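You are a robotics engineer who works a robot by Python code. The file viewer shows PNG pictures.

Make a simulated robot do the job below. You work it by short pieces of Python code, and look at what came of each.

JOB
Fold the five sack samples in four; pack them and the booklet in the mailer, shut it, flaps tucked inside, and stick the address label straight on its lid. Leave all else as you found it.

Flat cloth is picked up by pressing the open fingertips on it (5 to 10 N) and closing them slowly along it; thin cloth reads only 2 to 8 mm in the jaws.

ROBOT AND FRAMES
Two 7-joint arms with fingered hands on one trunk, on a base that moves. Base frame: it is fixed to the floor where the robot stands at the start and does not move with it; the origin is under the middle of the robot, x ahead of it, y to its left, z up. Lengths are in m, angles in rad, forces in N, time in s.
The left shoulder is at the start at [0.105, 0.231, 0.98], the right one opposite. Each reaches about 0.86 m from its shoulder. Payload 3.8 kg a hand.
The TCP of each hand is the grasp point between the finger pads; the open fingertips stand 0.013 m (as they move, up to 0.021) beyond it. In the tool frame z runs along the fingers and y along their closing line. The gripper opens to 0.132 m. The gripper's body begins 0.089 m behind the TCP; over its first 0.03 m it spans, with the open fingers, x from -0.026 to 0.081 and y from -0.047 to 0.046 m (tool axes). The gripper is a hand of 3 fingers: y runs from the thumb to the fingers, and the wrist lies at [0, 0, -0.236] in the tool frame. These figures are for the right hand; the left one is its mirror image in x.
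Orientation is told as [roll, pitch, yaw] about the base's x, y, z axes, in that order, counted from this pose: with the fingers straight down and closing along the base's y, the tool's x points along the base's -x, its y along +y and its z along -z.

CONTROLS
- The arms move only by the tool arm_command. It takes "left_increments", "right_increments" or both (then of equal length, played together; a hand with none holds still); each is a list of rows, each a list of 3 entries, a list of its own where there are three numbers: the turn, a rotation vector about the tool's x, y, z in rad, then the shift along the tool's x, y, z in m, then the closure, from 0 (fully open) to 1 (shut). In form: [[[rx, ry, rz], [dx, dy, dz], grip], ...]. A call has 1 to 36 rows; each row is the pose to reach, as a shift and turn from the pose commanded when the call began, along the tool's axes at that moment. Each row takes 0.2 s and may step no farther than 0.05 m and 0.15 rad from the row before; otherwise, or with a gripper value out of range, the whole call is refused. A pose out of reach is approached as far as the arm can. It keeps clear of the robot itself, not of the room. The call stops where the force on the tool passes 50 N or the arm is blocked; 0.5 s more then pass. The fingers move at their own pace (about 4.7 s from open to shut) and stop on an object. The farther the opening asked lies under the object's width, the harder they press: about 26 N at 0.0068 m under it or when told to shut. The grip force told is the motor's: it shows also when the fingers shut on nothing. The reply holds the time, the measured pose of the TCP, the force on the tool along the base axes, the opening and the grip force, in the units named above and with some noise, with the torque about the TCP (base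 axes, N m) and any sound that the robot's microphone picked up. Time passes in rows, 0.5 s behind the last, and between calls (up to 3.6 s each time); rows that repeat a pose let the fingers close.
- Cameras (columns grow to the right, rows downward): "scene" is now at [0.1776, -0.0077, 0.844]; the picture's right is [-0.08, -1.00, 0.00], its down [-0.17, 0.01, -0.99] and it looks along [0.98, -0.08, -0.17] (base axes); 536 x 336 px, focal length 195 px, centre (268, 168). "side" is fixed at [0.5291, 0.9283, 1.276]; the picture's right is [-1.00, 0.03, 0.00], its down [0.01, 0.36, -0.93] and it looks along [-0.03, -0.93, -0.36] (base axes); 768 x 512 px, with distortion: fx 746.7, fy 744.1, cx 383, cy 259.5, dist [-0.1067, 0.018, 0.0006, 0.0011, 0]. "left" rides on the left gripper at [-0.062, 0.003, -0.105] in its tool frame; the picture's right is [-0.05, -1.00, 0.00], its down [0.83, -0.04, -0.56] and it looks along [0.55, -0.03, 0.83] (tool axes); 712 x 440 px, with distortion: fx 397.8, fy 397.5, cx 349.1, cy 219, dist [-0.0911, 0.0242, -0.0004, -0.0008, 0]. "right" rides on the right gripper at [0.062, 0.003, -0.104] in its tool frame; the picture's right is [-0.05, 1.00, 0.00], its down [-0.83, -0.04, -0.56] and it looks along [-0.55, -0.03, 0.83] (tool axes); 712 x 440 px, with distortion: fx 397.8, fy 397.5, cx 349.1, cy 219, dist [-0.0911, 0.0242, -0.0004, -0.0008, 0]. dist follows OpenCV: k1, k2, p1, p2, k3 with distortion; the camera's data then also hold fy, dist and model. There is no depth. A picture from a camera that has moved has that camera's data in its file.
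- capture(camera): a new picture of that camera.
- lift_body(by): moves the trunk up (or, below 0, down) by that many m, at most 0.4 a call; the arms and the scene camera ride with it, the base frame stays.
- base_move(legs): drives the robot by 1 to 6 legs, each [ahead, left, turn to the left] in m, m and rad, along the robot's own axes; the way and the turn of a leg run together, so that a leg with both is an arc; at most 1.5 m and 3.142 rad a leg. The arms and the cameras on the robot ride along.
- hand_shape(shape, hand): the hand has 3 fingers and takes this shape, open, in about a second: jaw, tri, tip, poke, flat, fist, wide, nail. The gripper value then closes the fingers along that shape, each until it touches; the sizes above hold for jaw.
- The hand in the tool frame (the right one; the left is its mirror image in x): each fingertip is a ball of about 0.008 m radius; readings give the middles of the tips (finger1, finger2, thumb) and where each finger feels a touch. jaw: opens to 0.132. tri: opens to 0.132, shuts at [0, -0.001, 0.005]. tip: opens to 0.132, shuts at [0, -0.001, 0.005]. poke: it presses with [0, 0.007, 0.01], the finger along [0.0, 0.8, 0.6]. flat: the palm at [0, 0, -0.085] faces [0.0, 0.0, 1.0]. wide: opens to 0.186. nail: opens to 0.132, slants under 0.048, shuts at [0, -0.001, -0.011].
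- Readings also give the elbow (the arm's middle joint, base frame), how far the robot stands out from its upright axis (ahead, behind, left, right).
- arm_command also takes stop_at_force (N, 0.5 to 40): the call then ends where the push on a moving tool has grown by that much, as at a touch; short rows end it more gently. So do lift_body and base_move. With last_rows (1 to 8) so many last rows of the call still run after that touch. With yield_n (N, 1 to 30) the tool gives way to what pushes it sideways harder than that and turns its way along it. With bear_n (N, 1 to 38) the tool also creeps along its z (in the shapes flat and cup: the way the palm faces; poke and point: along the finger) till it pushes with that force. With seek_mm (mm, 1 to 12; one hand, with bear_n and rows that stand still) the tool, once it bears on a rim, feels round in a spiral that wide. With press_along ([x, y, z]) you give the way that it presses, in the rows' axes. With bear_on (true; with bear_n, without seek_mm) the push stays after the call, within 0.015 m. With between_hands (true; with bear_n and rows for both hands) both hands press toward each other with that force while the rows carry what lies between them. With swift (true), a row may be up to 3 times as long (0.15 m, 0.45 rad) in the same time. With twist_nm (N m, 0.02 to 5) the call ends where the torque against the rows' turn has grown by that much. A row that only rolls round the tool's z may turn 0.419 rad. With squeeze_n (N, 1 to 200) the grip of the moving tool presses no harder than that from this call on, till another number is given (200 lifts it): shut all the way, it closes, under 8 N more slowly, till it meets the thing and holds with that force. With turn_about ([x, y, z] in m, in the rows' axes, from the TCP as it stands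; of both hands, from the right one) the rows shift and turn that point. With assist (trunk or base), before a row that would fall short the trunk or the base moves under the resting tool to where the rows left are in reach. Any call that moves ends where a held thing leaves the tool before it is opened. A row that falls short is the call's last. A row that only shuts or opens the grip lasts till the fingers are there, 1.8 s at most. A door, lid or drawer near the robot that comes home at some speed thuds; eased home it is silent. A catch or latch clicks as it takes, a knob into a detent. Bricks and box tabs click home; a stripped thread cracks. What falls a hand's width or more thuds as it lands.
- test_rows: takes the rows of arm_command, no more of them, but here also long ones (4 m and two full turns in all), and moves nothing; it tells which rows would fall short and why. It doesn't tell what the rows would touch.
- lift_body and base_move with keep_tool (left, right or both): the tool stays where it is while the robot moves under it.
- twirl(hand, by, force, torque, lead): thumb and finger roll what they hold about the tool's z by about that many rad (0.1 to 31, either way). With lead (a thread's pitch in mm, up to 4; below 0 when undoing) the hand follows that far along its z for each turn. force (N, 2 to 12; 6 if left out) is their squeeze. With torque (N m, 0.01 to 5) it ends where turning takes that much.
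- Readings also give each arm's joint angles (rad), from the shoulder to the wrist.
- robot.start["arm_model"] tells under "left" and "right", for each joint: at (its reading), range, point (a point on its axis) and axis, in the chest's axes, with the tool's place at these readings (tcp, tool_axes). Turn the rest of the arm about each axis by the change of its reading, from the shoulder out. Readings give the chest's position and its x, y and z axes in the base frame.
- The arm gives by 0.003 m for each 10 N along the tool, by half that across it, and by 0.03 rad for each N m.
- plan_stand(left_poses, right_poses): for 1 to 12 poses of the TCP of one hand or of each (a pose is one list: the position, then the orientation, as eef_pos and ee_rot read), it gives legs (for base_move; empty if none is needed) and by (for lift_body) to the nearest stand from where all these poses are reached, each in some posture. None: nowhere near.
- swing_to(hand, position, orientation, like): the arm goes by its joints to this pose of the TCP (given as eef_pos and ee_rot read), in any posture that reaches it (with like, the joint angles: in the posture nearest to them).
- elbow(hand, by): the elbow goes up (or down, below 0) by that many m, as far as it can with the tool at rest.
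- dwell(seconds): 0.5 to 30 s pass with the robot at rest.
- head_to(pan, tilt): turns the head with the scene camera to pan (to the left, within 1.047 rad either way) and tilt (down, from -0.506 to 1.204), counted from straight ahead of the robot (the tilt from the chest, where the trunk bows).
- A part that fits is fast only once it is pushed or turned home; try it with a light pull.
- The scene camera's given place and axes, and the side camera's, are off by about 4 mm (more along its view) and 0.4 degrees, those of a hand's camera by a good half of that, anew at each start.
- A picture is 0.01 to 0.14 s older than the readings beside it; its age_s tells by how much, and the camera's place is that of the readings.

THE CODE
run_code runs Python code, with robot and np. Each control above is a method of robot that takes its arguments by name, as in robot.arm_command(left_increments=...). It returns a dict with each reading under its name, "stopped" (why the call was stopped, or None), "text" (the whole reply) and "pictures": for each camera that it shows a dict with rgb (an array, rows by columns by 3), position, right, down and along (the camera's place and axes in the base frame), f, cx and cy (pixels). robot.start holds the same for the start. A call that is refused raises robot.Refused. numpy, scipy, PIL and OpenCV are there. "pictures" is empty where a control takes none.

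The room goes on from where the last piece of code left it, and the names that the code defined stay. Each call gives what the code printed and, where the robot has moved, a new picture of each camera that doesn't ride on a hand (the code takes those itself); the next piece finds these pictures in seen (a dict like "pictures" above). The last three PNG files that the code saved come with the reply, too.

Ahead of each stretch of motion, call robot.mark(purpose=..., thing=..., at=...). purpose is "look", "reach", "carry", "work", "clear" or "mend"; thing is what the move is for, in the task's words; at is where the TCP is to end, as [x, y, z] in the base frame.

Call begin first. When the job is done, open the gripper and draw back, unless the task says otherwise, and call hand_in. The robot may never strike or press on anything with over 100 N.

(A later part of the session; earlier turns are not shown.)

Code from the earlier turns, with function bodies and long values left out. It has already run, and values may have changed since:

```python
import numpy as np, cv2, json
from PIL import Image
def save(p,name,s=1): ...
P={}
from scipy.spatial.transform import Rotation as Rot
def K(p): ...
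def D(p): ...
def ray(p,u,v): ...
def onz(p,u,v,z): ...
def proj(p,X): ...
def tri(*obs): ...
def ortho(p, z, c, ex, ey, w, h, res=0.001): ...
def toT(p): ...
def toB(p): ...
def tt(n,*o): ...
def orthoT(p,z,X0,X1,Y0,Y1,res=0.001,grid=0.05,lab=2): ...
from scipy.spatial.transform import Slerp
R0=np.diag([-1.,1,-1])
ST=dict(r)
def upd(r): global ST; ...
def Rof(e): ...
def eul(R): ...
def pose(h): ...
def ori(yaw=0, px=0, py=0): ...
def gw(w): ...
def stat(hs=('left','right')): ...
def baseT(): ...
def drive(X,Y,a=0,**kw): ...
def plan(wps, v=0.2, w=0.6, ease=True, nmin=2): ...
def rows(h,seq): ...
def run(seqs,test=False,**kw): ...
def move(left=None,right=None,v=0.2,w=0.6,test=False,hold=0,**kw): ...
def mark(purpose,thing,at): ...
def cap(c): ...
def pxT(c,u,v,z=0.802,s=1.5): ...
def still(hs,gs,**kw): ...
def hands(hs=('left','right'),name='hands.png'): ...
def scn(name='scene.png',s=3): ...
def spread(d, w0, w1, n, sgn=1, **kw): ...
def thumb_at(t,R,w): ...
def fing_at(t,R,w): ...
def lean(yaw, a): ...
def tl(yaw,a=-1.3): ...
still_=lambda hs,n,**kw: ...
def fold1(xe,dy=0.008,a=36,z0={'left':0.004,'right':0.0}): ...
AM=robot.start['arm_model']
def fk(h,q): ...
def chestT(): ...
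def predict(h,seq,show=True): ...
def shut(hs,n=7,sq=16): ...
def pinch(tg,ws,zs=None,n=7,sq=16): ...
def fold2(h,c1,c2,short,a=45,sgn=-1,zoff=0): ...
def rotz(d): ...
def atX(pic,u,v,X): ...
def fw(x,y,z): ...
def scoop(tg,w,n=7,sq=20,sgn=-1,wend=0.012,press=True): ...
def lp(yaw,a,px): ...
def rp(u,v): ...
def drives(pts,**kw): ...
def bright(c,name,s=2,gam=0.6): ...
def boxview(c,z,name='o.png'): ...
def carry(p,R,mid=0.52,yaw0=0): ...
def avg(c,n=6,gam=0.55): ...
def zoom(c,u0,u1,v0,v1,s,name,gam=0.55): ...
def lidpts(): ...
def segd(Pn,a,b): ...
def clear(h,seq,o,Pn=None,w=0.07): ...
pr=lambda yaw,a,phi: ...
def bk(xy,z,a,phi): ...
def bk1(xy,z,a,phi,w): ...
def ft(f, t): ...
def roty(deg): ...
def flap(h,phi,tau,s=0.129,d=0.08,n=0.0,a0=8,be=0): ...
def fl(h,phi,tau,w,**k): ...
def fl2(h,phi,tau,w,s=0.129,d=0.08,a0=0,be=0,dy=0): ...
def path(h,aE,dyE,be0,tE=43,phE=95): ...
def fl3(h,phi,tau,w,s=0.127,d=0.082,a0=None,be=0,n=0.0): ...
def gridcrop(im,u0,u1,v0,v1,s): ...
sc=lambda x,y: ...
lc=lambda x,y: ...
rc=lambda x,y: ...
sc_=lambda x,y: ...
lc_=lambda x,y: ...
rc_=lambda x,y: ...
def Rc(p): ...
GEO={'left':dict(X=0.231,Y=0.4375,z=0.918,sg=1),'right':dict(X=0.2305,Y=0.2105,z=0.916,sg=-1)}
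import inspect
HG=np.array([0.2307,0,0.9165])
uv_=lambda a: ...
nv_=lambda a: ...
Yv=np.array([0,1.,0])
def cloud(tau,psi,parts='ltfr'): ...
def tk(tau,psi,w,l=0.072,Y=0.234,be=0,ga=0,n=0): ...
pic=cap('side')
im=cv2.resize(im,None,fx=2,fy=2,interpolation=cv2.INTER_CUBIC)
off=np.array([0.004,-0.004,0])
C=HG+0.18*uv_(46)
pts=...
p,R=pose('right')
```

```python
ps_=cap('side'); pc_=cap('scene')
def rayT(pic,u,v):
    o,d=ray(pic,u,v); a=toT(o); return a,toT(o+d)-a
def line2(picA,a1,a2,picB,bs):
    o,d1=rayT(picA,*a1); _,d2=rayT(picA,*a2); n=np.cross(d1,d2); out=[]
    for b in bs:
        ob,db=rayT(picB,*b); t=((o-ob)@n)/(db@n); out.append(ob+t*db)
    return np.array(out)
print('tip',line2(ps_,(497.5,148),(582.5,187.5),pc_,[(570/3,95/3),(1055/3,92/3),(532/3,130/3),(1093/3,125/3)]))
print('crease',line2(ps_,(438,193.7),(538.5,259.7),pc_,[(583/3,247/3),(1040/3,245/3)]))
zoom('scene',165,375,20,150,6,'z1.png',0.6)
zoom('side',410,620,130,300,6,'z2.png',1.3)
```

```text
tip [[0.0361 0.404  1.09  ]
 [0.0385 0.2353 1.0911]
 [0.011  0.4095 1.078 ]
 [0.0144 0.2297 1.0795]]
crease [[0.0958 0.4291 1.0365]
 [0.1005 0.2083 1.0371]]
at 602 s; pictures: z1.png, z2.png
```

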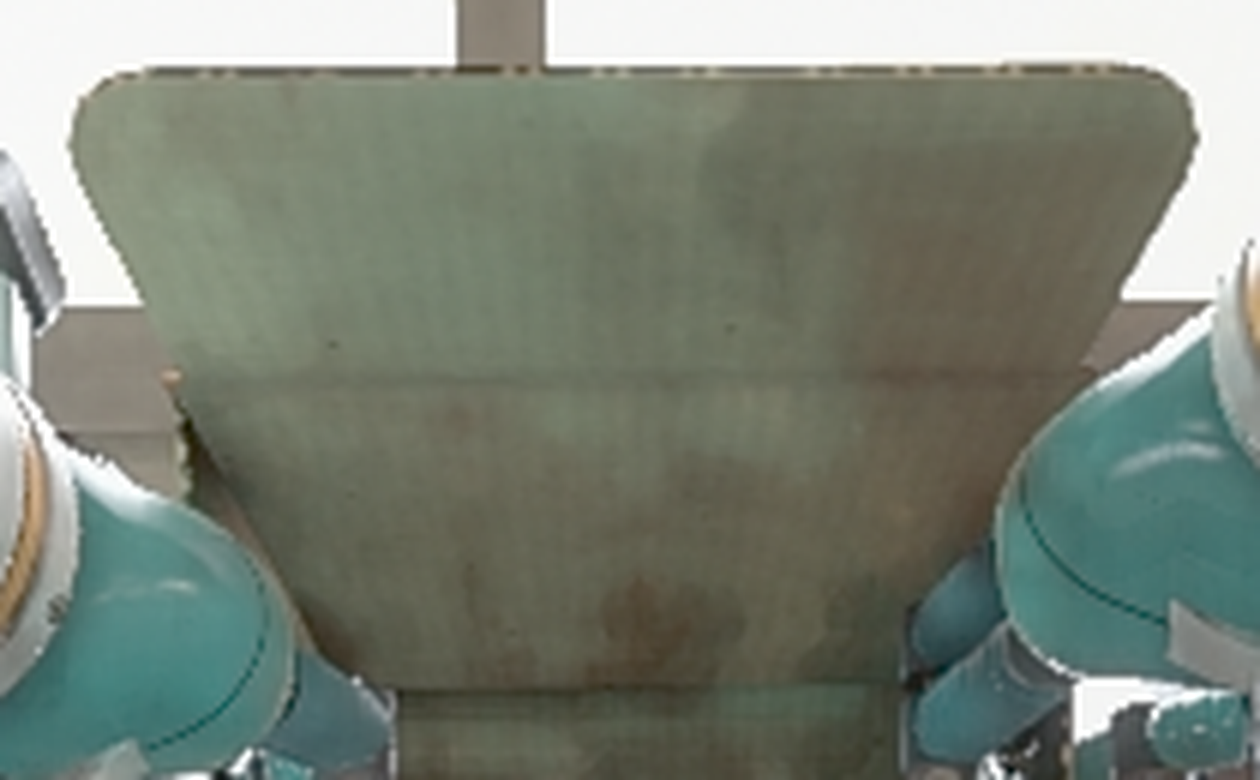

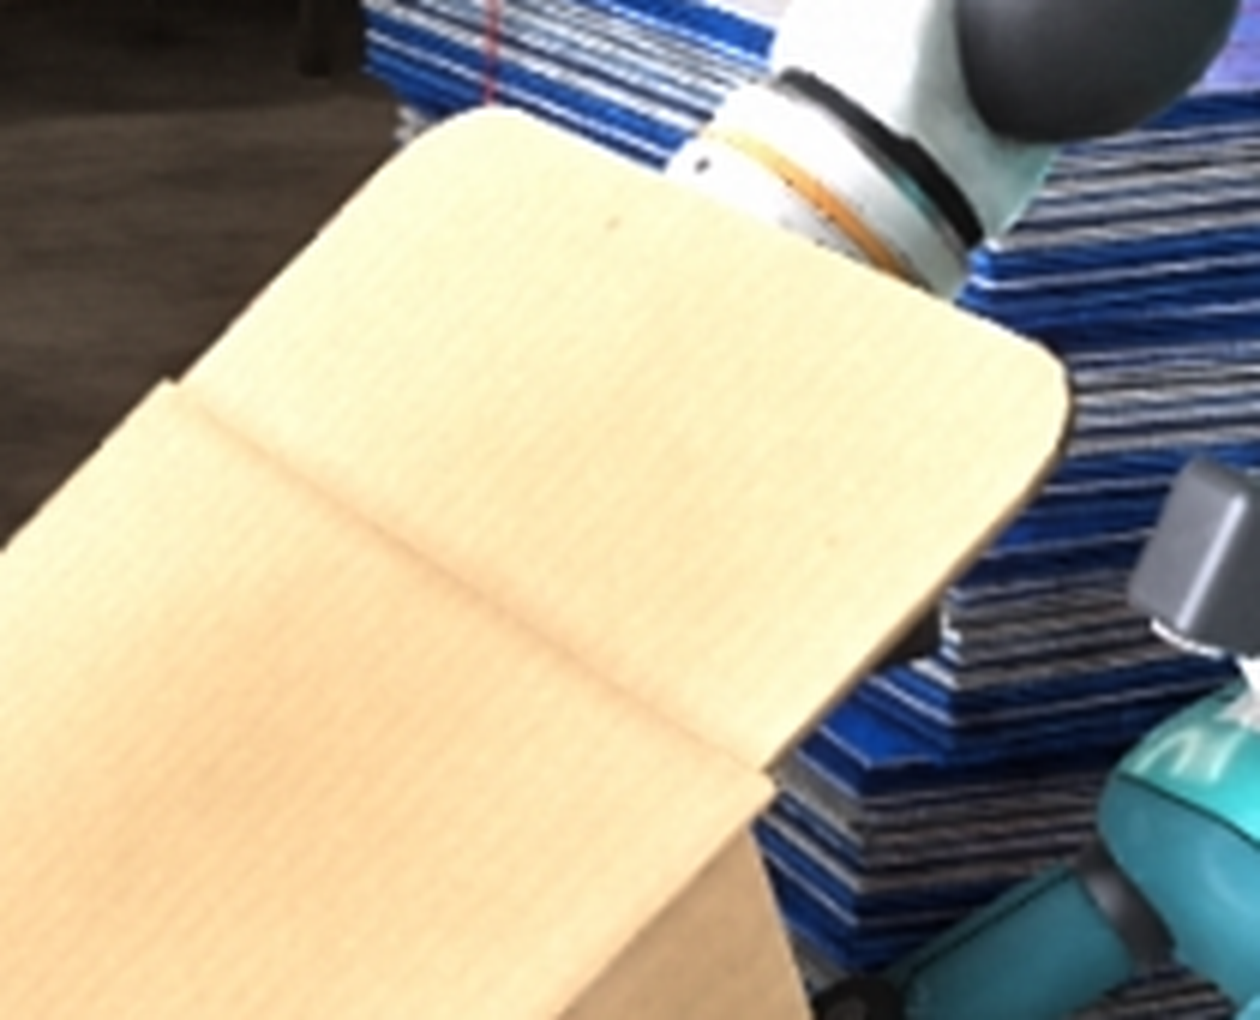

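```python
HG=np.array([0.229,0,0.9165]); LT=0.082
def cloud(tau,psi,parts='ltfr'):
    Q=[]; C=HG+0.18*uv_(tau)
    if 'l' in parts: Q+=[HG+s*uv_(tau)+y*Yv for s in np.arange(0,0.181,0.01) for y in np.linspace(0.209,0.436,24)]
    if 't' in parts: Q+=[C+s*uv_(tau+psi)+y*Yv for s in np.linspace(0,LT,15) for y in np.linspace(0.215,0.428,30)]
    if 'f' in parts: Q+=[HG+s*uv_(tau)-d*nv_(tau)+y*Yv for d in np.linspace(0,0.1,18) for s in np.linspace(0.01,0.18-d/np.tan(np.radians(67)),25) for y in (0.209,0.435)]
    if 'r' in parts:
        for z in (0.915,0.89,0.865,0.84):
            Q+=[[x,y,z] for x in np.linspace(0.043,0.23,25) for y in (0.197,0.444)]+[[0.043,y,z] for y in np.linspace(0.197,0.444,30)]
    return np.array(Q,float)
p,R=pose('right')
for be,ga in ((15,0),(15,15),(20,25)):
    kw=dict(l=0.056,be=be,ga=ga)
    g=tk(47,2,0.045,**kw); print('---',be,ga,g[0],g[1][:,2].round(2))
    w2=(p-R[:,2]*0.042,R,gw(0.02))
    Rm=Slerp([0,1],Rot.from_matrix([R,g[1]]))
    w3=(np.array([0.040,0.172,0.995]),Rm(0.25).as_matrix(),gw(0.025))
    w4=(np.array([0.042,0.160,1.055]),Rm(0.75).as_matrix(),gw(0.04))
    w5=(g[0]-g[1][:,2]*0.045,g[1],g[2])
    s=plan({'right':[w2,w3,w4,w5]},0.12,0.6)['right']
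    pss=np.arange(2,86,6); fold=[tk(47,ps,0,**kw) for ps in pss]
    o=predict('right',s+[g]+fold)
    print(clear('right',s,o[:len(s)],cloud(47,2)).round(3)[2:].min(0))
    print(pss[9:],np.array([clear('right',[f],[oo],cloud(47,ps,'lfr'))[0] for f,oo,ps in zip(fold,o[len(s)+1:],pss)]).round(3)[9:,4])
```

```text
--- 15 0 [0.0559 0.2297 1.0769] [-0.17  0.97 -0.2 ]
[ 1.66  0.93 -1.64  2.27  0.64 -1.43  0.39] elb [-0.094 -0.065  1.223] wr [-0.1    0.215  1.12 ] 0.0
[ 1.68  1.13 -1.54  2.36  0.85 -1.25  0.34] elb [-0.13  -0.114  1.248] wr [-0.103  0.173  1.168] 0.0
[ 1.65  1.39 -1.49  2.26  1.3  -0.86  0.01] elb [-0.193 -0.17   1.264] wr [-0.061  0.09   1.197] 0.0001
[ 1.59  1.47 -1.43  2.06  1.95 -0.76 -0.49] elb [-0.214 -0.185  1.261] wr [-0.014  0.031  1.208] 0.0
[ 1.45  1.45 -1.32  1.84  2.46 -0.9  -0.83] elb [-0.213 -0.189  1.239] wr [ 0.03  -0.018  1.198] 0.0
[ 1.34  1.36 -1.24  1.63  2.79 -1.09 -0.94] elb [-0.195 -0.181  1.21 ] wr [ 0.069 -0.047  1.167] 0.0
[ 1.17  1.18 -1.    1.45  2.86 -1.23 -0.83] elb [-0.17  -0.16   1.152] wr [ 0.104 -0.042  1.132] 0.0001
[ 1.16  1.15 -1.    1.57  2.8  -1.07 -0.89] elb [-0.167 -0.155  1.143] wr [0.087 0.001 1.122] 0.0
[ 1.07  1.18 -0.94  1.68  2.71 -0.96 -1.14] elb [-0.184 -0.168  1.134] wr [0.062 0.001 1.115] 0.0
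[ 0.97  1.19 -0.86  1.77  2.63 -0.85 -1.41] elb [-0.2   -0.176  1.119] wr [0.04  0.001 1.101] 0.0
[ 0.86  1.17 -0.78  1.81  2.54 -0.76 -1.69] elb [-0.213 -0.179  1.097] wr [0.024 0.001 1.08 ] 0.0
[ 0.75  1.11 -0.7   1.81  2.47 -0.71 -1.99] elb [-0.225 -0.176  1.067] wr [0.015 0.001 1.055] 0.0
[ 0.75  1.11 -0.7   1.81  2.47 -0.71 -1.99] elb [-0.225 -0.176  1.067] wr [0.015 0.001 1.055] 0.0
[0.119 0.039 0.031 0.074 0.011 0.   ]
[56 62 68 74 80] [0.026 0.021 0.015 0.01  0.004]
--- 15 15 [0.055  0.2298 1.0776] [ 0.03  0.93 -0.36]
[ 1.66  0.93 -1.64  2.27  0.64 -1.43  0.39] elb [-0.094 -0.065  1.223] wr [-0.1    0.215  1.119] 0.0
[ 1.68  1.12 -1.54  2.37  0.82 -1.28  0.37] elb [-0.128 -0.112  1.247] wr [-0.107  0.175  1.166] 0.0
[ 1.64  1.39 -1.47  2.3   1.19 -0.9   0.14] elb [-0.192 -0.169  1.262] wr [-0.072  0.097  1.195] 0.0
[ 1.61  1.49 -1.44  2.15  1.76 -0.71 -0.24] elb [-0.221 -0.188  1.264] wr [-0.034  0.039  1.21 ] 0.0
[ 1.48  1.52 -1.33  1.97  2.32 -0.75 -0.61] elb [-0.23  -0.196  1.25 ] wr [ 0.    -0.01   1.207] 0.0
[ 1.36  1.46 -1.23  1.82  2.7  -0.86 -0.75] elb [-0.219 -0.194  1.227] wr [ 0.032 -0.035  1.19 ] 0.0
[ 1.34  1.32 -1.22  1.79  2.79 -0.78 -0.72] elb [-0.185 -0.174  1.203] wr [0.048 0.009 1.162] 0.0
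[ 1.26  1.35 -1.17  1.89  2.75 -0.65 -0.9 ] elb [-0.2   -0.185  1.195] wr [0.023 0.009 1.149] 0.0
[ 1.08  1.37 -1.05  1.99  2.7  -0.49 -1.22] elb [-0.219 -0.196  1.171] wr [-0.007  0.009  1.121] 0.0
[ 0.86  1.31 -0.89  2.03  2.66 -0.39 -1.56] elb [-0.236 -0.201  1.129] wr [-0.027  0.009  1.085] 0.0
[ 0.64  1.18 -0.71  2.    2.58 -0.39 -1.92] elb [-0.254 -0.193  1.071] wr [-0.035  0.009  1.044] 0.0
[ 0.53  1.05 -0.59  1.94  2.52 -0.44 -2.15] elb [-0.266 -0.178  1.028] wr [-0.033  0.009  1.016] 0.0
[0.12  0.041 0.033 0.075 0.011 0.   ]
[56 62 68 74 80] [0.031 0.025 0.02  0.014 0.007]
--- 20 25 [0.0546 0.2302 1.0783] [ 0.12  0.85 -0.51]
[ 1.66  0.93 -1.64  2.27  0.64 -1.43  0.39] elb [-0.094 -0.065  1.223] wr [-0.1    0.215  1.12 ] 0.0
[ 1.67  1.14 -1.53  2.38  0.83 -1.28  0.37] elb [-0.132 -0.117  1.248] wr [-0.107  0.17   1.168] 0.0
[ 1.65  1.39 -1.46  2.3   1.22 -0.91  0.17] elb [-0.193 -0.17   1.264] wr [-0.072  0.096  1.201] 0.0
[ 1.61  1.5  -1.41  2.15  1.77 -0.74 -0.17] elb [-0.223 -0.189  1.267] wr [-0.035  0.039  1.219] 0.0
[ 1.51  1.52 -1.31  1.98  2.3  -0.76 -0.46] elb [-0.232 -0.196  1.255] wr [-0.003 -0.007  1.223] 0.0
[ 1.45  1.46 -1.23  1.88  2.59 -0.79 -0.5 ] elb [-0.216 -0.19   1.242] wr [ 0.022 -0.009  1.222] 0.0
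[ 1.43  1.39 -1.27  1.96  2.47 -0.6  -0.5 ] elb [-0.199 -0.181  1.23 ] wr [0.011 0.029 1.191] 0.0
[ 1.31  1.45 -1.25  2.12  2.33 -0.32 -0.7 ] elb [-0.22  -0.195  1.218] wr [-0.032  0.029  1.157] 0.0
[ 1.11  1.44 -1.17  2.2   2.2  -0.09 -0.96] elb [-0.233 -0.204  1.187] wr [-0.062  0.029  1.111] 0.0001
[ 0.72  1.29 -0.85  2.18  2.02 -0.04 -1.24] elb [-0.255 -0.205  1.107] wr [-0.076  0.029  1.059] 0.0
[ 0.35  0.89 -0.42  2.07  1.95 -0.31 -1.75] elb [-0.307 -0.156  0.973] wr [-0.074  0.029  1.004] 0.0001
[ 0.35  0.89 -0.42  2.07  1.95 -0.31 -1.75] elb [-0.307 -0.156  0.973] wr [-0.074  0.029  1.004] 0.0001
[0.12  0.041 0.033 0.076 0.011 0.   ]
[56 62 68 74 80] [0.034 0.029 0.023 0.017 0.011]
at 602 s; pictures: none, as the robot has not moved
```

```python
TKW=dict(l=0.056,be=15,ga=12)
p,R=pose('right'); g=tk(47,2,0.045,**TKW)
mark('clear','right side flap of the mailer',p-R[:,2]*0.042)
run({'right':[(p,R,gw(0.02))]}); stat()
Rm=Slerp([0,1],Rot.from_matrix([R,g[1]]))
w2=(p-R[:,2]*0.042,R,gw(0.02))
w3=(np.array([0.040,0.172,0.995]),Rm(0.25).as_matrix(),gw(0.025))
w4=(np.array([0.042,0.160,1.055]),Rm(0.75).as_matrix(),gw(0.04))
w5=(g[0]-g[1][:,2]*0.042,g[1],g[2])
mark('reach','front tuck flap of the mailer',g[0])
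move(right=[w2,w3,w4,w5],v=0.12,w=0.65); stat()
hands()
```

```text
left p [0.0799 0.4309 0.9479] rot [ -4.5 -54.8   6.1] F [ 3.5  2.5 -0.5] w 0.0039 ff 7.9 q [ 1.71  0.86 -1.82  2.27 -2.73  1.47  0.58]
right p [0.0801 0.2141 0.9465] rot [  3.3 -45.8  -5. ] F [ 0.4  0.5 -0.2] w 0.0216 ff 0.1 q [ 1.65  0.92 -1.65  2.22  0.62 -1.4   0.38]
  > left_touch: [[-0.0124, 0.0022, 0.005], [0.0112, 0.0015, 0.0041], [-0.0005, -0.0009, 0.0034]]
  > right joints allow a turn about the tool's z of: [4.363, -4.189]
  > stops so far: 1
left p [0.0796 0.4308 0.948 ] rot [ -4.5 -54.7   6.1] F [ 3.   2.6 -0.9] w 0.0039 ff 7.8 q [ 1.72  0.87 -1.82  2.28 -2.73  1.47  0.57]
right p [0.0561 0.1893 1.092 ] rot [ 65.8  36.9 -14.3] F [ 1.5  2.8 -0.3] w 0.0435 ff 0.1 q [ 1.2   1.33 -1.01  1.7   2.76 -0.98 -0.7 ]
  > left_touch: [[-0.0122, 0.0025, 0.0046], [0.0107, 0.0016, 0.0038], [0.0004, -0.0016, 0.0022]]
  > right joints allow a turn about the tool's z of: [3.665, -2.793]
  > stops so far: 1
at 607 s; pictures: scene, side, hands.png
```

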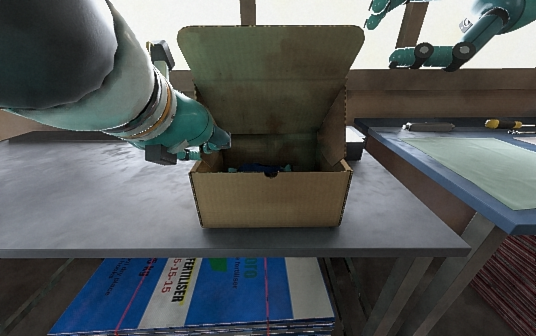

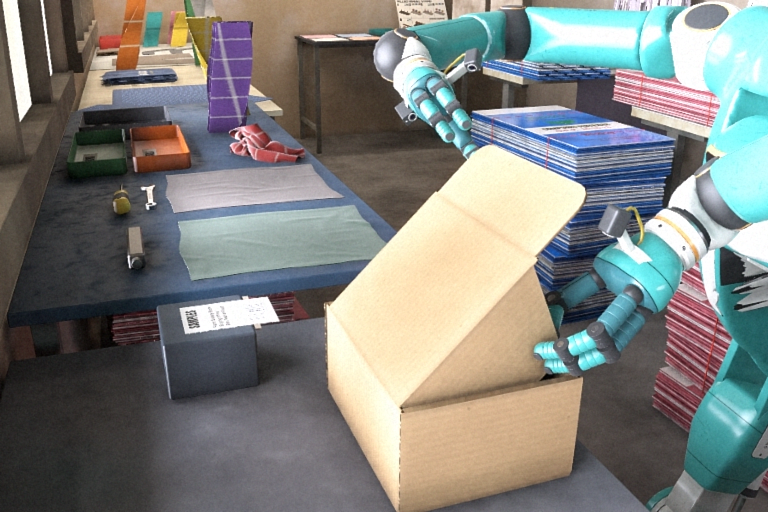

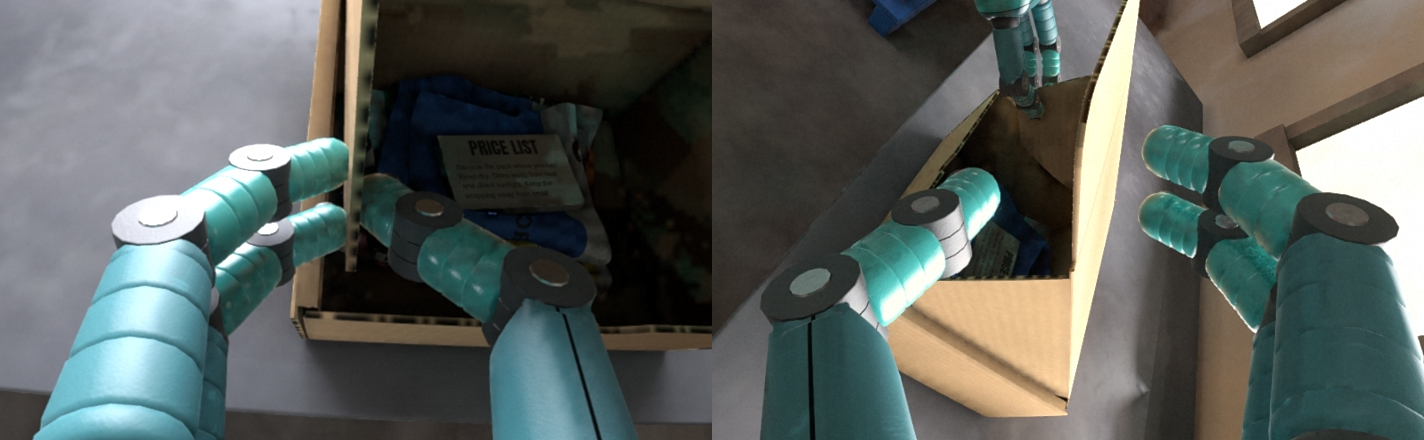

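```python
pr_=P['right']; P_tk1=pr_
def atY(pic,u,v,Y):
    o,d=rayT(pic,u,v); return o+d*(Y-o[1])/d[1]
for uv in [(363,268),(364,210),(366,150),(374,95)]:
    print(uv,atY(pr_,uv[0]-9,uv[1],0.216))
print('lid corner',atY(pr_,357-9,277,0.210),'hinge',atY(pr_,355-9,410,0.210))
print(HG+0.18*uv_(47),HG+0.18*uv_(47)+0.056*uv_(49))
zoom('right',250,470,0,300,4,'z1.png',0.8)
```

```text
(363, 268) [0.1045 0.216  1.0398]
(364, 210) [0.076  0.216  1.0673]
(366, 150) [0.0545 0.216  1.0885]
(374, 95) [0.0403 0.216  1.1054]
lid corner [0.1034 0.21   1.0389] hinge [0.2421 0.21   0.9027]
[0.0974 0.     1.0393] [0.0551 0.     1.076 ]
at 607 s; pictures: z1.png
```

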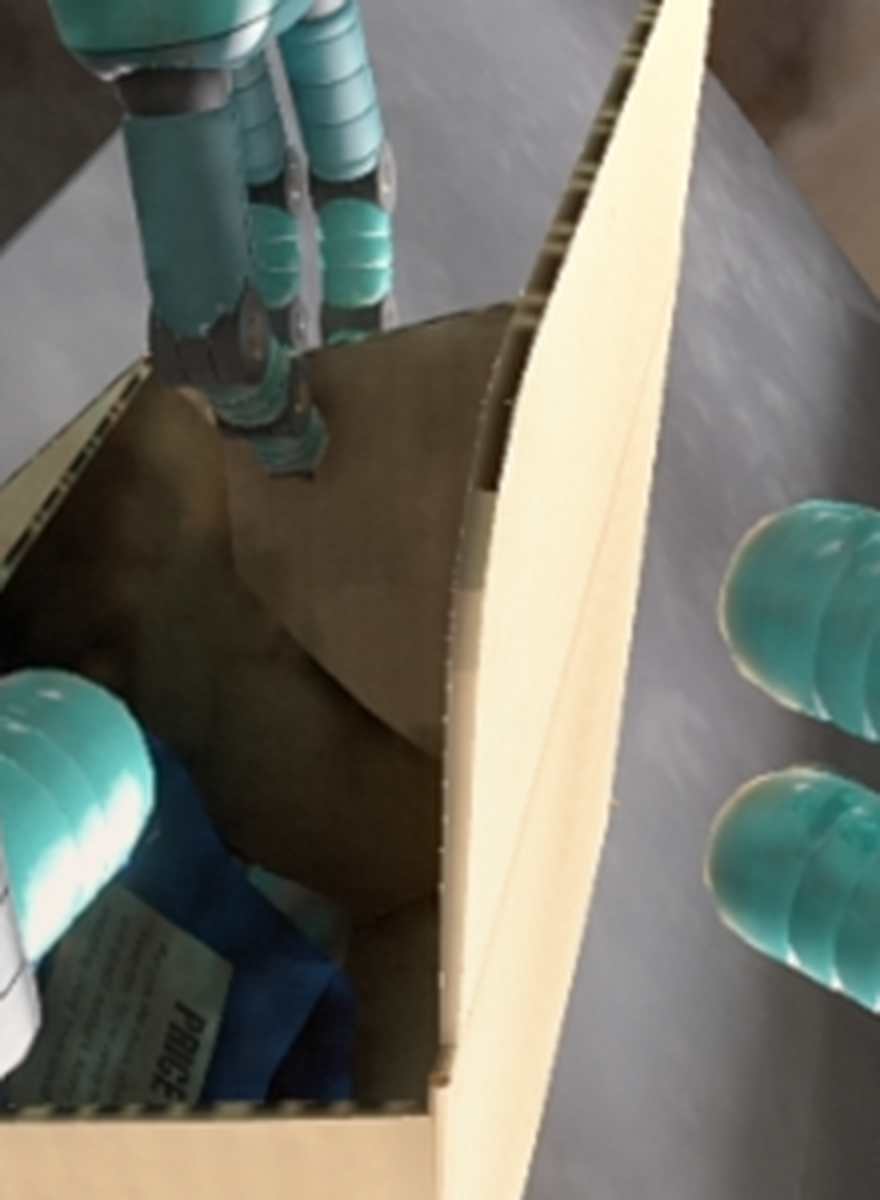

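```python
print('flap edge',atY(pr_,230-9,279,0.208),atY(pr_,300-9,278,0.209))
TAU=45.4
g=tk(TAU,0.5,0.03,Y=0.235,**TKW)
mark('reach','front tuck flap of the mailer',g[0])
s=plan({'right':[g]},0.06,0.5)['right']
s+=[(g[0],g[1],gw(w)) for w in (0.024,0.018,0.013,0.009,0.005,0.0)]+[(g[0],g[1],1.0)]*2
run({'right':s},squeeze_n=8); stat(); hands()
```

```text
flap edge [0.0717 0.208  0.9697] [0.0902 0.209  1.0108]
left p [0.0796 0.4309 0.9481] rot [ -4.5 -54.8   6.1] F [ 2.8  2.6 -0.6] w 0.0039 ff 7.6 q [ 1.71  0.86 -1.82  2.27 -2.73  1.47  0.58]
right p [0.0601 0.2313 1.0829] rot [ 64.9  39.6 -15.3] F [1.6 3.4 0. ] w 0.0072 ff 8.2 q [ 1.14  1.2  -0.91  1.7   2.6  -0.94 -0.52]
  > left_touch: [[-0.0124, 0.0018, 0.0053], [0.0111, 0.0028, 0.0039], [-0.0005, -0.0015, 0.0028]]
  > right_touch: [[0.0116, 0.0035, 0.0062], [-0.0107, 0.0013, 0.005], [0.0, -0.0002, 0.0002]]
  > right joints allow a turn about the tool's z of: [3.665, -2.793]
  > stops so far: 1
at 613 s; pictures: scene, side, hands.png
```

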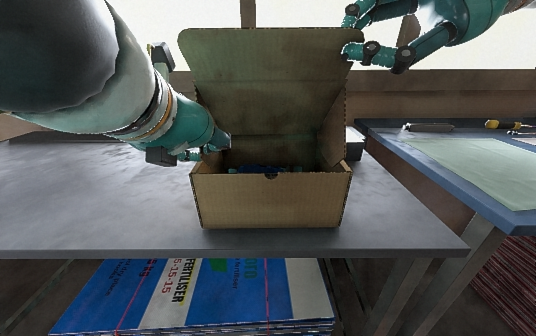

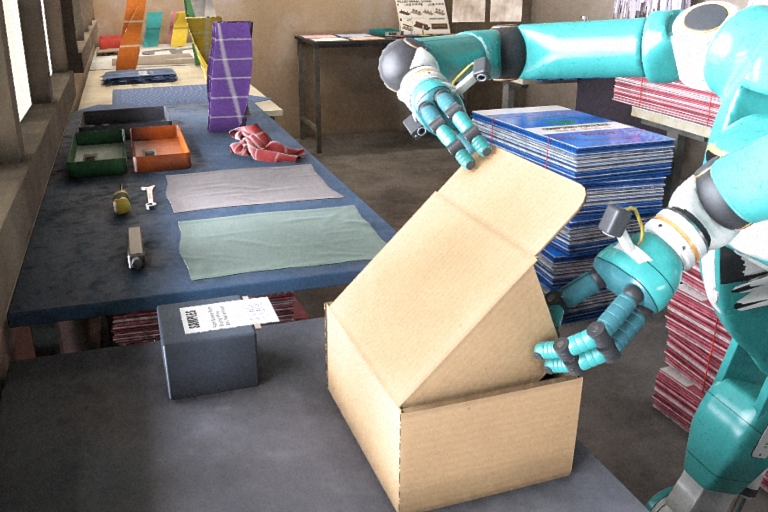

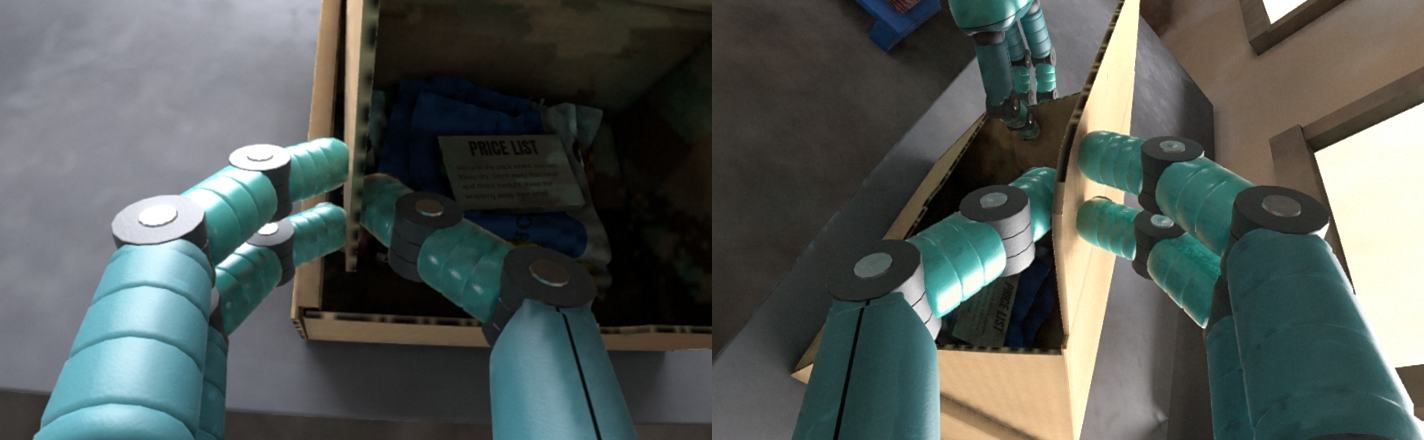

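```python
def strad(tau,psi,lt=0.06,lf=0.055,gt=0,gf=0,el=45,Y=0.355):
    a=tau+psi; C=HG+0.18*uv_(tau); r=0.0098
    Tb=C+lt*uv_(a)+(r+gt)*nv_(a); Fb=C-lf*uv_(tau)+(r+gf)*nv_(tau)
    e=np.radians(el); k=0.012*np.cos(e)+0.001*np.sin(e); dv=Fb-Tb; L=np.linalg.norm(dv)
    w=np.sqrt(L*L-k*k)-0.017; b=np.arctan2(dv[2],dv[0])+np.arcsin(k/L)
    y=np.array([np.cos(b),0,np.sin(b)]); d=np.array([np.sin(b),0,-np.cos(b)]); z=-Yv*np.cos(e)+d*np.sin(e)
    R=np.c_[np.cross(y,z),y,z]
    return (thumb_at(Tb+Y*Yv,R,w),R,gw(w))
pL,RL=pose('left')
gs=strad(TAU,78,gt=0.008,gf=0.012); print(gs[0],0.132*(1-gs[2]),gs[1].round(2))
Rm=Slerp([0,1],Rot.from_matrix([RL,gs[1]]))
l2=(pL-RL[:,2]*0.042,RL,gw(0.02))
l3=(np.array([0.040,0.478,0.992]),Rm(0.2).as_matrix(),gw(0.025))
l4=(np.array([0.060,0.485,1.06]),Rm(0.7).as_matrix(),gw(0.06))
l5=(gs[0]-gs[1][:,2]*0.075,gs[1],gs[2])
s=plan({'left':[l2,l3,l4,l5,gs]},0.12,0.6)['left']
rest=[strad(TAU,ps) for ps in np.arange(78,112,4)]+[strad(t,110,lt=0.055) for t in np.arange(48,70,3)]
o=predict('left',s+rest)
print(np.c_[[x[0] for x in s],clear('left',s,o[:len(s)],cloud(TAU,0)),clear('left',s,o[:len(s)],cloud(TAU,78))[:,:5].min(1)].round(3))
print(ST['right_wrist_torque'])
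```

```text
[0.0983 0.3578 1.0297] 0.09709420747848593 [[ 0.03  1.    0.03]
 [ 0.71  0.   -0.71]
 [-0.71  0.04 -0.71]]
[ 1.73  0.87 -1.81  2.32 -2.72  1.51  0.59] elb [-0.086  0.69   1.232] wr [-0.127  0.429  1.092] 0.0
[ 1.79  1.13 -1.88  2.51 -2.8   1.3   0.43] elb [-0.132  0.755  1.266] wr [-0.148  0.493  1.122] 0.0001
[ 1.92  1.45 -2.    2.47 -2.78  0.72  0.03] elb [-0.212  0.816  1.298] wr [-0.124  0.57   1.153] 0.0
[ 2.37  1.46 -2.44  2.27 -2.27  0.14 -0.63] elb [-0.24   0.803  1.358] wr [-0.074  0.617  1.193] 0.0
[ 2.52  1.26 -2.57  1.98 -2.86 -0.42 -0.1 ] elb [-0.219  0.755  1.402] wr [-0.003  0.621  1.243] 0.0474
[ 2.39  0.98 -2.51  1.62 -2.86 -0.8  -0.19] elb [-0.155  0.683  1.398] wr [0.084 0.583 1.249] 0.0001
[ 2.28  0.86 -2.43  1.6  -2.82 -0.71 -0.23] elb [-0.125  0.653  1.376] wr [0.092 0.533 1.209] 0.0
[ 2.24  0.85 -2.4   1.62 -2.81 -0.63 -0.27] elb [-0.118  0.653  1.364] wr [0.087 0.525 1.187] 0.0
[ 2.22  0.89 -2.36  1.7  -2.82 -0.48 -0.37] elb [-0.121  0.666  1.361] wr [0.07  0.525 1.179] 0.0
[ 2.18  0.94 -2.3   1.77 -2.84 -0.34 -0.48] elb [-0.123  0.682  1.353] wr [0.054 0.525 1.17 ] 0.0
[ 2.12  1.   -2.23  1.86 -2.86 -0.19 -0.58] elb [-0.124  0.7    1.337] wr [0.033 0.525 1.153] 0.0001
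[ 1.93  1.08 -2.05  1.99 -2.86  0.05 -0.82] elb [-0.126  0.734  1.294] wr [-0.001  0.525  1.12 ] 0.0001
[ 1.6   1.13 -1.75  2.07 -2.86  0.26 -1.13] elb [-0.134  0.768  1.222] wr [-0.03   0.525  1.081] 0.0001
[ 1.6   1.13 -1.75  2.07 -2.86  0.26 -1.13] elb [-0.134  0.768  1.222] wr [-0.03   0.525  1.081] 0.0001
[[ 0.067  0.431  0.956  0.125  0.068  0.072  0.019 -0.006  0.    -0.006]
 [ 0.048  0.431  0.969  0.143  0.076  0.077  0.026  0.008  0.     0.001]
 [ 0.043  0.438  0.978  0.152  0.077  0.075  0.029  0.018  0.    -0.002]
 [ 0.041  0.461  0.984  0.161  0.084  0.078  0.043  0.021  0.    -0.002]
 [ 0.04   0.478  0.991  0.17   0.094  0.084  0.057  0.032  0.004  0.013]
 [ 0.04   0.48   1.     0.178  0.096  0.085  0.061  0.037  0.     0.016]
 [ 0.042  0.481  1.01   0.183  0.098  0.086  0.065  0.042  0.     0.018]
 [ 0.044  0.483  1.021  0.188  0.1    0.086  0.07   0.047  0.     0.022]
 [ 0.047  0.484  1.031  0.193  0.102  0.088  0.076  0.052  0.     0.028]
 [ 0.051  0.484  1.042  0.198  0.105  0.09   0.082  0.051  0.     0.035]
 [ 0.055  0.485  1.051  0.198  0.108  0.092  0.088  0.047  0.067  0.043]
 [ 0.06   0.485  1.059  0.203  0.112  0.095  0.094  0.044  0.058  0.049]
 [ 0.067  0.479  1.067  0.202  0.109  0.092  0.095  0.037  0.047  0.045]
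 [ 0.078  0.461  1.074  0.195  0.098  0.08   0.09   0.022  0.021  0.039]
 [ 0.089  0.438  1.08   0.186  0.086  0.067  0.084  0.008  0.     0.036]
 [ 0.096  0.416  1.083  0.177  0.078  0.057  0.08  -0.     0.     0.045]
 [ 0.097  0.399  1.079  0.164  0.067  0.046  0.073  0.     0.     0.044]
 [ 0.098  0.382  1.065  0.143  0.049  0.027  0.059 -0.007  0.     0.034]
 [ 0.098  0.366  1.042  0.117  0.028  0.006  0.043 -0.009  0.     0.015]
 [ 0.098  0.358  1.03   0.103  0.016 -0.004  0.034 -0.008  0.     0.005]]
[-0.14, 0.04, 0.18]
at 613 s; pictures: none, as the robot has not moved
```

```python
def strad(tau,psi,lt=0.06,lf=0.055,gt=0,gf=0,el=48,Y=0.37):
    a=tau+psi; C=HG+0.18*uv_(tau); r=0.0098
    Fb=C+lt*uv_(a)+(r+gt)*nv_(a); Tb=C-lf*uv_(tau)+(r+gf)*nv_(tau)   # lower finger on the tuck, thumb on the lid
    e=np.radians(el); k=0.012*np.cos(e)+0.001*np.sin(e); dv=Tb-Fb; L=np.linalg.norm(dv)
    w=np.sqrt(L*L-k*k)-0.017; b=np.arctan2(dv[2],dv[0])-np.arcsin(k/L)
    y=-np.array([np.cos(b),0,np.sin(b)]); d=np.array([np.sin(b),0,-np.cos(b)]); z=-Yv*np.cos(e)+d*np.sin(e)
    R=np.c_[np.cross(y,z),y,z]
    return (thumb_at(Tb+Y*Yv,R,w),R,gw(w))
gs=strad(TAU,78,gt=0.008,gf=0.012); print(gs[0],0.132*(1-gs[2]),gs[1].round(2))
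Rm=Slerp([0,1],Rot.from_matrix([RL,gs[1]]))
l2=(pL-RL[:,2]*0.042,RL,gw(0.02))
l3=(np.array([0.040,0.478,0.992]),Rm(0.15).as_matrix(),gw(0.025))
l4=(np.array([0.060,0.490,1.06]),Rm(0.6).as_matrix(),gw(0.06))
l5=(gs[0]-gs[1][:,2]*0.07,gs[1],gs[2])
s=plan({'left':[l2,l3,l4,l5,gs]},0.12,0.6)['left']
rest=[strad(TAU,ps) for ps in np.arange(78,112,4)]+[strad(t,110,lt=0.055) for t in np.arange(48,70,3)]
o=predict('left',s+rest)
print(np.c_[[x[0] for x in s],clear('left',s,o[:len(s)],cloud(TAU,0)),clear('left',s,o[:len(s)],cloud(TAU,78))[:,:5].min(1)].round(3))
cf=[(TAU,ps) for ps in np.arange(78,112,4)]+[(t,110) for t in np.arange(48,70,3)]
print(np.array([clear('left',[f],[oo],cloud(*c))[0] for f,oo,c in zip(rest,o[len(s):],cf)]).round(3)[::2])
```

```text
[0.0985 0.3727 1.0296] 0.09712724347202562 [[ 0.08 -0.99 -0.09]
 [-0.74 -0.   -0.67]
 [ 0.66  0.12 -0.74]]
[ 1.73  0.87 -1.81  2.32 -2.72  1.51  0.59] elb [-0.086  0.69   1.232] wr [-0.127  0.429  1.092] 0.0
[ 1.77  1.05 -1.7   2.43 -2.48  1.45  0.62] elb [-0.115  0.733  1.26 ] wr [-0.133  0.457  1.145] 0.0
[ 1.82  1.21 -1.58  2.34 -2.07  1.27  0.59] elb [-0.149  0.767  1.286] wr [-0.091  0.485  1.205] 0.0
[ 1.85  1.27 -1.5   2.15 -1.66  1.2   0.5 ] elb [-0.165  0.779  1.297] wr [-0.039  0.511  1.256] 0.0
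[ 1.83  1.28 -1.44  1.93 -1.32  1.2   0.44] elb [-0.168  0.782  1.295] wr [0.014 0.545 1.284] 0.0
[ 1.78  1.22 -1.41  1.69 -1.05  1.23  0.45] elb [-0.152  0.772  1.282] wr [0.068 0.57  1.288] 0.0
[ 1.72  1.12 -1.37  1.47 -0.83  1.24  0.54] elb [-0.128  0.751  1.263] wr [0.115 0.577 1.272] 0.0
[ 1.67  1.04 -1.37  1.44 -0.75  1.14  0.64] elb [-0.114  0.737  1.244] wr [0.124 0.557 1.239] 0.0
[ 1.63  0.98 -1.4   1.45 -0.78  1.07  0.65] elb [-0.103  0.724  1.224] wr [0.123 0.531 1.196] 0.0
[ 1.62  1.01 -1.41  1.53 -0.85  0.96  0.64] elb [-0.109  0.734  1.226] wr [0.108 0.531 1.192] 0.0
[ 1.61  1.04 -1.42  1.61 -0.92  0.86  0.64] elb [-0.115  0.742  1.227] wr [0.093 0.531 1.187] 0.0
[ 1.61  1.06 -1.43  1.66 -0.98  0.79  0.64] elb [-0.118  0.748  1.227] wr [0.082 0.531 1.18 ] 0.0
[ 1.6   1.12 -1.51  1.83 -1.18  0.58  0.72] elb [-0.131  0.763  1.229] wr [0.043 0.531 1.154] 0.0
[ 1.63  1.15 -1.66  1.96 -1.55  0.35  0.96] elb [-0.136  0.768  1.234] wr [0.008 0.531 1.122] 0.0
[ 1.62  1.15 -1.69  1.99 -1.77  0.31  1.13] elb [-0.136  0.769  1.232] wr [-0.002  0.531  1.11 ] 0.0
[[ 0.066  0.431  0.956  0.126  0.068  0.072  0.019 -0.006  0.    -0.006]
 [ 0.047  0.431  0.97   0.144  0.076  0.077  0.027  0.008  0.     0.001]
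 [ 0.043  0.439  0.978  0.144  0.07   0.067  0.025  0.017  0.    -0.008]
 [ 0.041  0.462  0.985  0.142  0.066  0.057  0.037  0.017  0.    -0.008]
 [ 0.04   0.478  0.992  0.14   0.063  0.05   0.053  0.026  0.     0.008]
 [ 0.04   0.481  1.     0.137  0.058  0.041  0.057  0.028  0.     0.014]
 [ 0.042  0.483  1.009  0.137  0.054  0.035  0.06   0.024  0.     0.018]
 [ 0.044  0.485  1.019  0.14   0.054  0.033  0.065  0.012  0.     0.023]
 [ 0.046  0.487  1.028  0.145  0.056  0.035  0.071  0.009  0.     0.026]
 [ 0.049  0.488  1.037  0.152  0.061  0.042  0.08   0.016  0.     0.029]
 [ 0.052  0.489  1.046  0.16   0.068  0.051  0.088  0.024  0.     0.028]
 [ 0.056  0.49   1.053  0.169  0.076  0.061  0.097  0.028  0.     0.028]
 [ 0.059  0.49   1.059  0.178  0.084  0.07   0.105  0.029  0.     0.029]
 [ 0.063  0.489  1.063  0.185  0.09   0.079  0.111  0.03   0.     0.03 ]
 [ 0.07   0.484  1.067  0.191  0.095  0.084  0.114  0.031  0.     0.031]
 [ 0.078  0.476  1.071  0.195  0.098  0.085  0.115  0.032  0.     0.032]
 [ 0.086  0.465  1.075  0.197  0.099  0.084  0.114  0.031  0.     0.036]
 [ 0.094  0.453  1.078  0.198  0.1    0.081  0.111  0.014  0.     0.042]
 [ 0.1    0.44   1.08   0.196  0.098  0.078  0.107 -0.002  0.     0.044]
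 [ 0.104  0.427  1.081  0.193  0.095  0.074  0.099 -0.011  0.     0.043]
 [ 0.105  0.414  1.08   0.184  0.088  0.066  0.089 -0.011  0.     0.044]
 [ 0.103  0.399  1.065  0.164  0.07   0.048  0.07  -0.011  0.     0.033]
 [ 0.101  0.382  1.042  0.137  0.046  0.024  0.045 -0.01   0.     0.015]
 [ 0.099  0.373  1.03   0.123  0.033  0.011  0.032 -0.01   0.     0.006]]
[[ 0.139  0.039  0.027  0.027 -0.002  0.   ]
 [ 0.136  0.036  0.024  0.025 -0.002  0.   ]
 [ 0.133  0.033  0.02   0.023 -0.002  0.   ]
 [ 0.131  0.03   0.017  0.021 -0.002  0.   ]
 [ 0.128  0.027  0.014  0.019 -0.002  0.   ]
 [ 0.13   0.029  0.017  0.02  -0.002  0.   ]
 [ 0.13   0.029  0.017  0.02  -0.002  0.   ]
 [ 0.13   0.029  0.017  0.02  -0.002  0.   ]
 [ 0.13   0.029  0.017  0.02  -0.002  0.   ]]
at 613 s; pictures: none, as the robot has not moved
```

```python
mark('clear','left side flap of the mailer',l2[0])
run({'left':[(pL,RL,gw(0.02))]})
l4=(np.array([0.060,0.494,1.06]),Rm(0.6).as_matrix(),gw(0.06))
mark('reach','front corner of the mailer lid',gs[0])
move(left=[l2,l3,l4],v=0.12,w=0.65); stat(); print(ST['right_wrist_torque'])
TKW['Y']=0.235
mark('work','front tuck flap of the mailer',tk(TAU,78,0,**TKW)[0])
seq=[(*tk(TAU,ps,0,**TKW)[:2],1.0) for ps in (3,8,14,20,26,32,38,43,46)]
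run({'right':seq}); stat(['right']); print(ST['right_wrist_torque']); hands()
```

```text
left p [0.0597 0.4943 1.0588] rot [-16.3   6.6  57. ] F [ 1.5  0.5 -1.9] w 0.0594 ff 0.1 q [ 1.8   1.3  -1.4   1.91 -1.3   1.22  0.44]
right p [0.0601 0.2309 1.083 ] rot [ 64.9  39.6 -15.2] F [1.3 2.8 0.7] w 0.0072 ff 7.7 q [ 1.14  1.2  -0.9   1.7   2.6  -0.94 -0.52]
  > right_touch: [[0.0115, 0.0035, 0.0066], [-0.0116, 0.0024, 0.0052], [-0.0006, -0.0022, -0.0008]]
  > left joints allow a turn about the tool's z of: [3.491, -2.618]
  > stops so far: 1
[-0.16, 0.02, 0.17]
right p [0.0437 0.2305 1.0433] rot [ 75.8  -3.7 -11.8] F [ 1.6  2.5 -0.3] w 0.006 ff 8.0 q [ 0.76  1.19 -0.63  1.96  2.33 -0.62 -1.14]
  > right_touch: [[0.0137, 0.0082, 0.0056], -, [-0.0032, -0.0056, 0.0034]]
  > right joints allow a turn about the tool's z of: [4.538, -2.094]
  > stops so far: 1
[-0.08, 0.19, 0.1]
at 620 s; pictures: scene, side, hands.png
```

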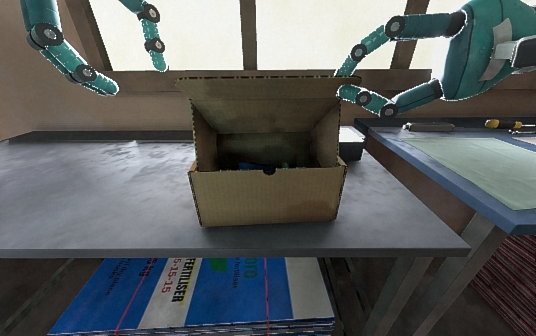

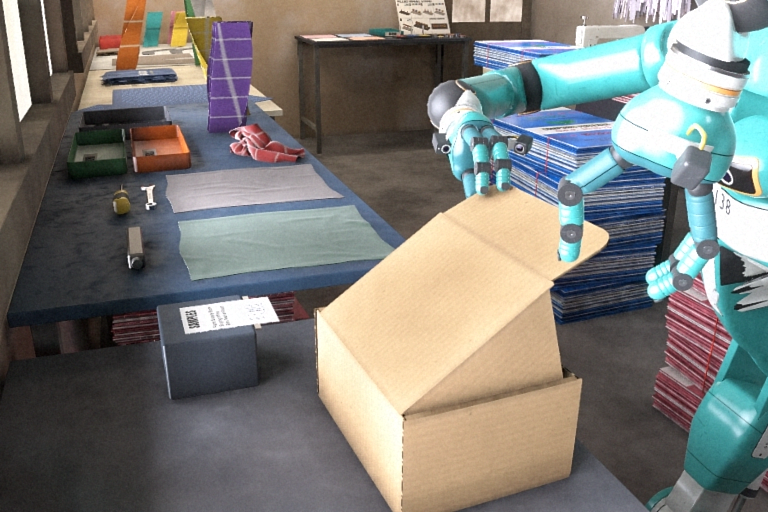

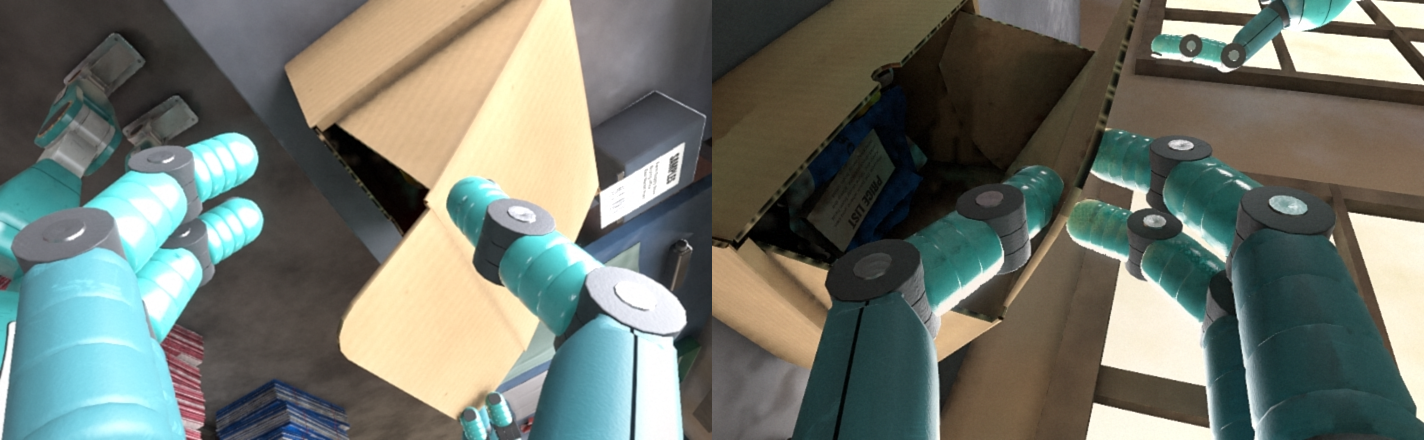

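```python
zoom('side',300,630,170,512,4,'z1.png',1.2)
zoom('scene',160,380,50,240,6,'z2.png',0.6)
P_L1=P['left']; P_R1=P['right']
```

```text
at 620 s; pictures: z1.png, z2.png
```

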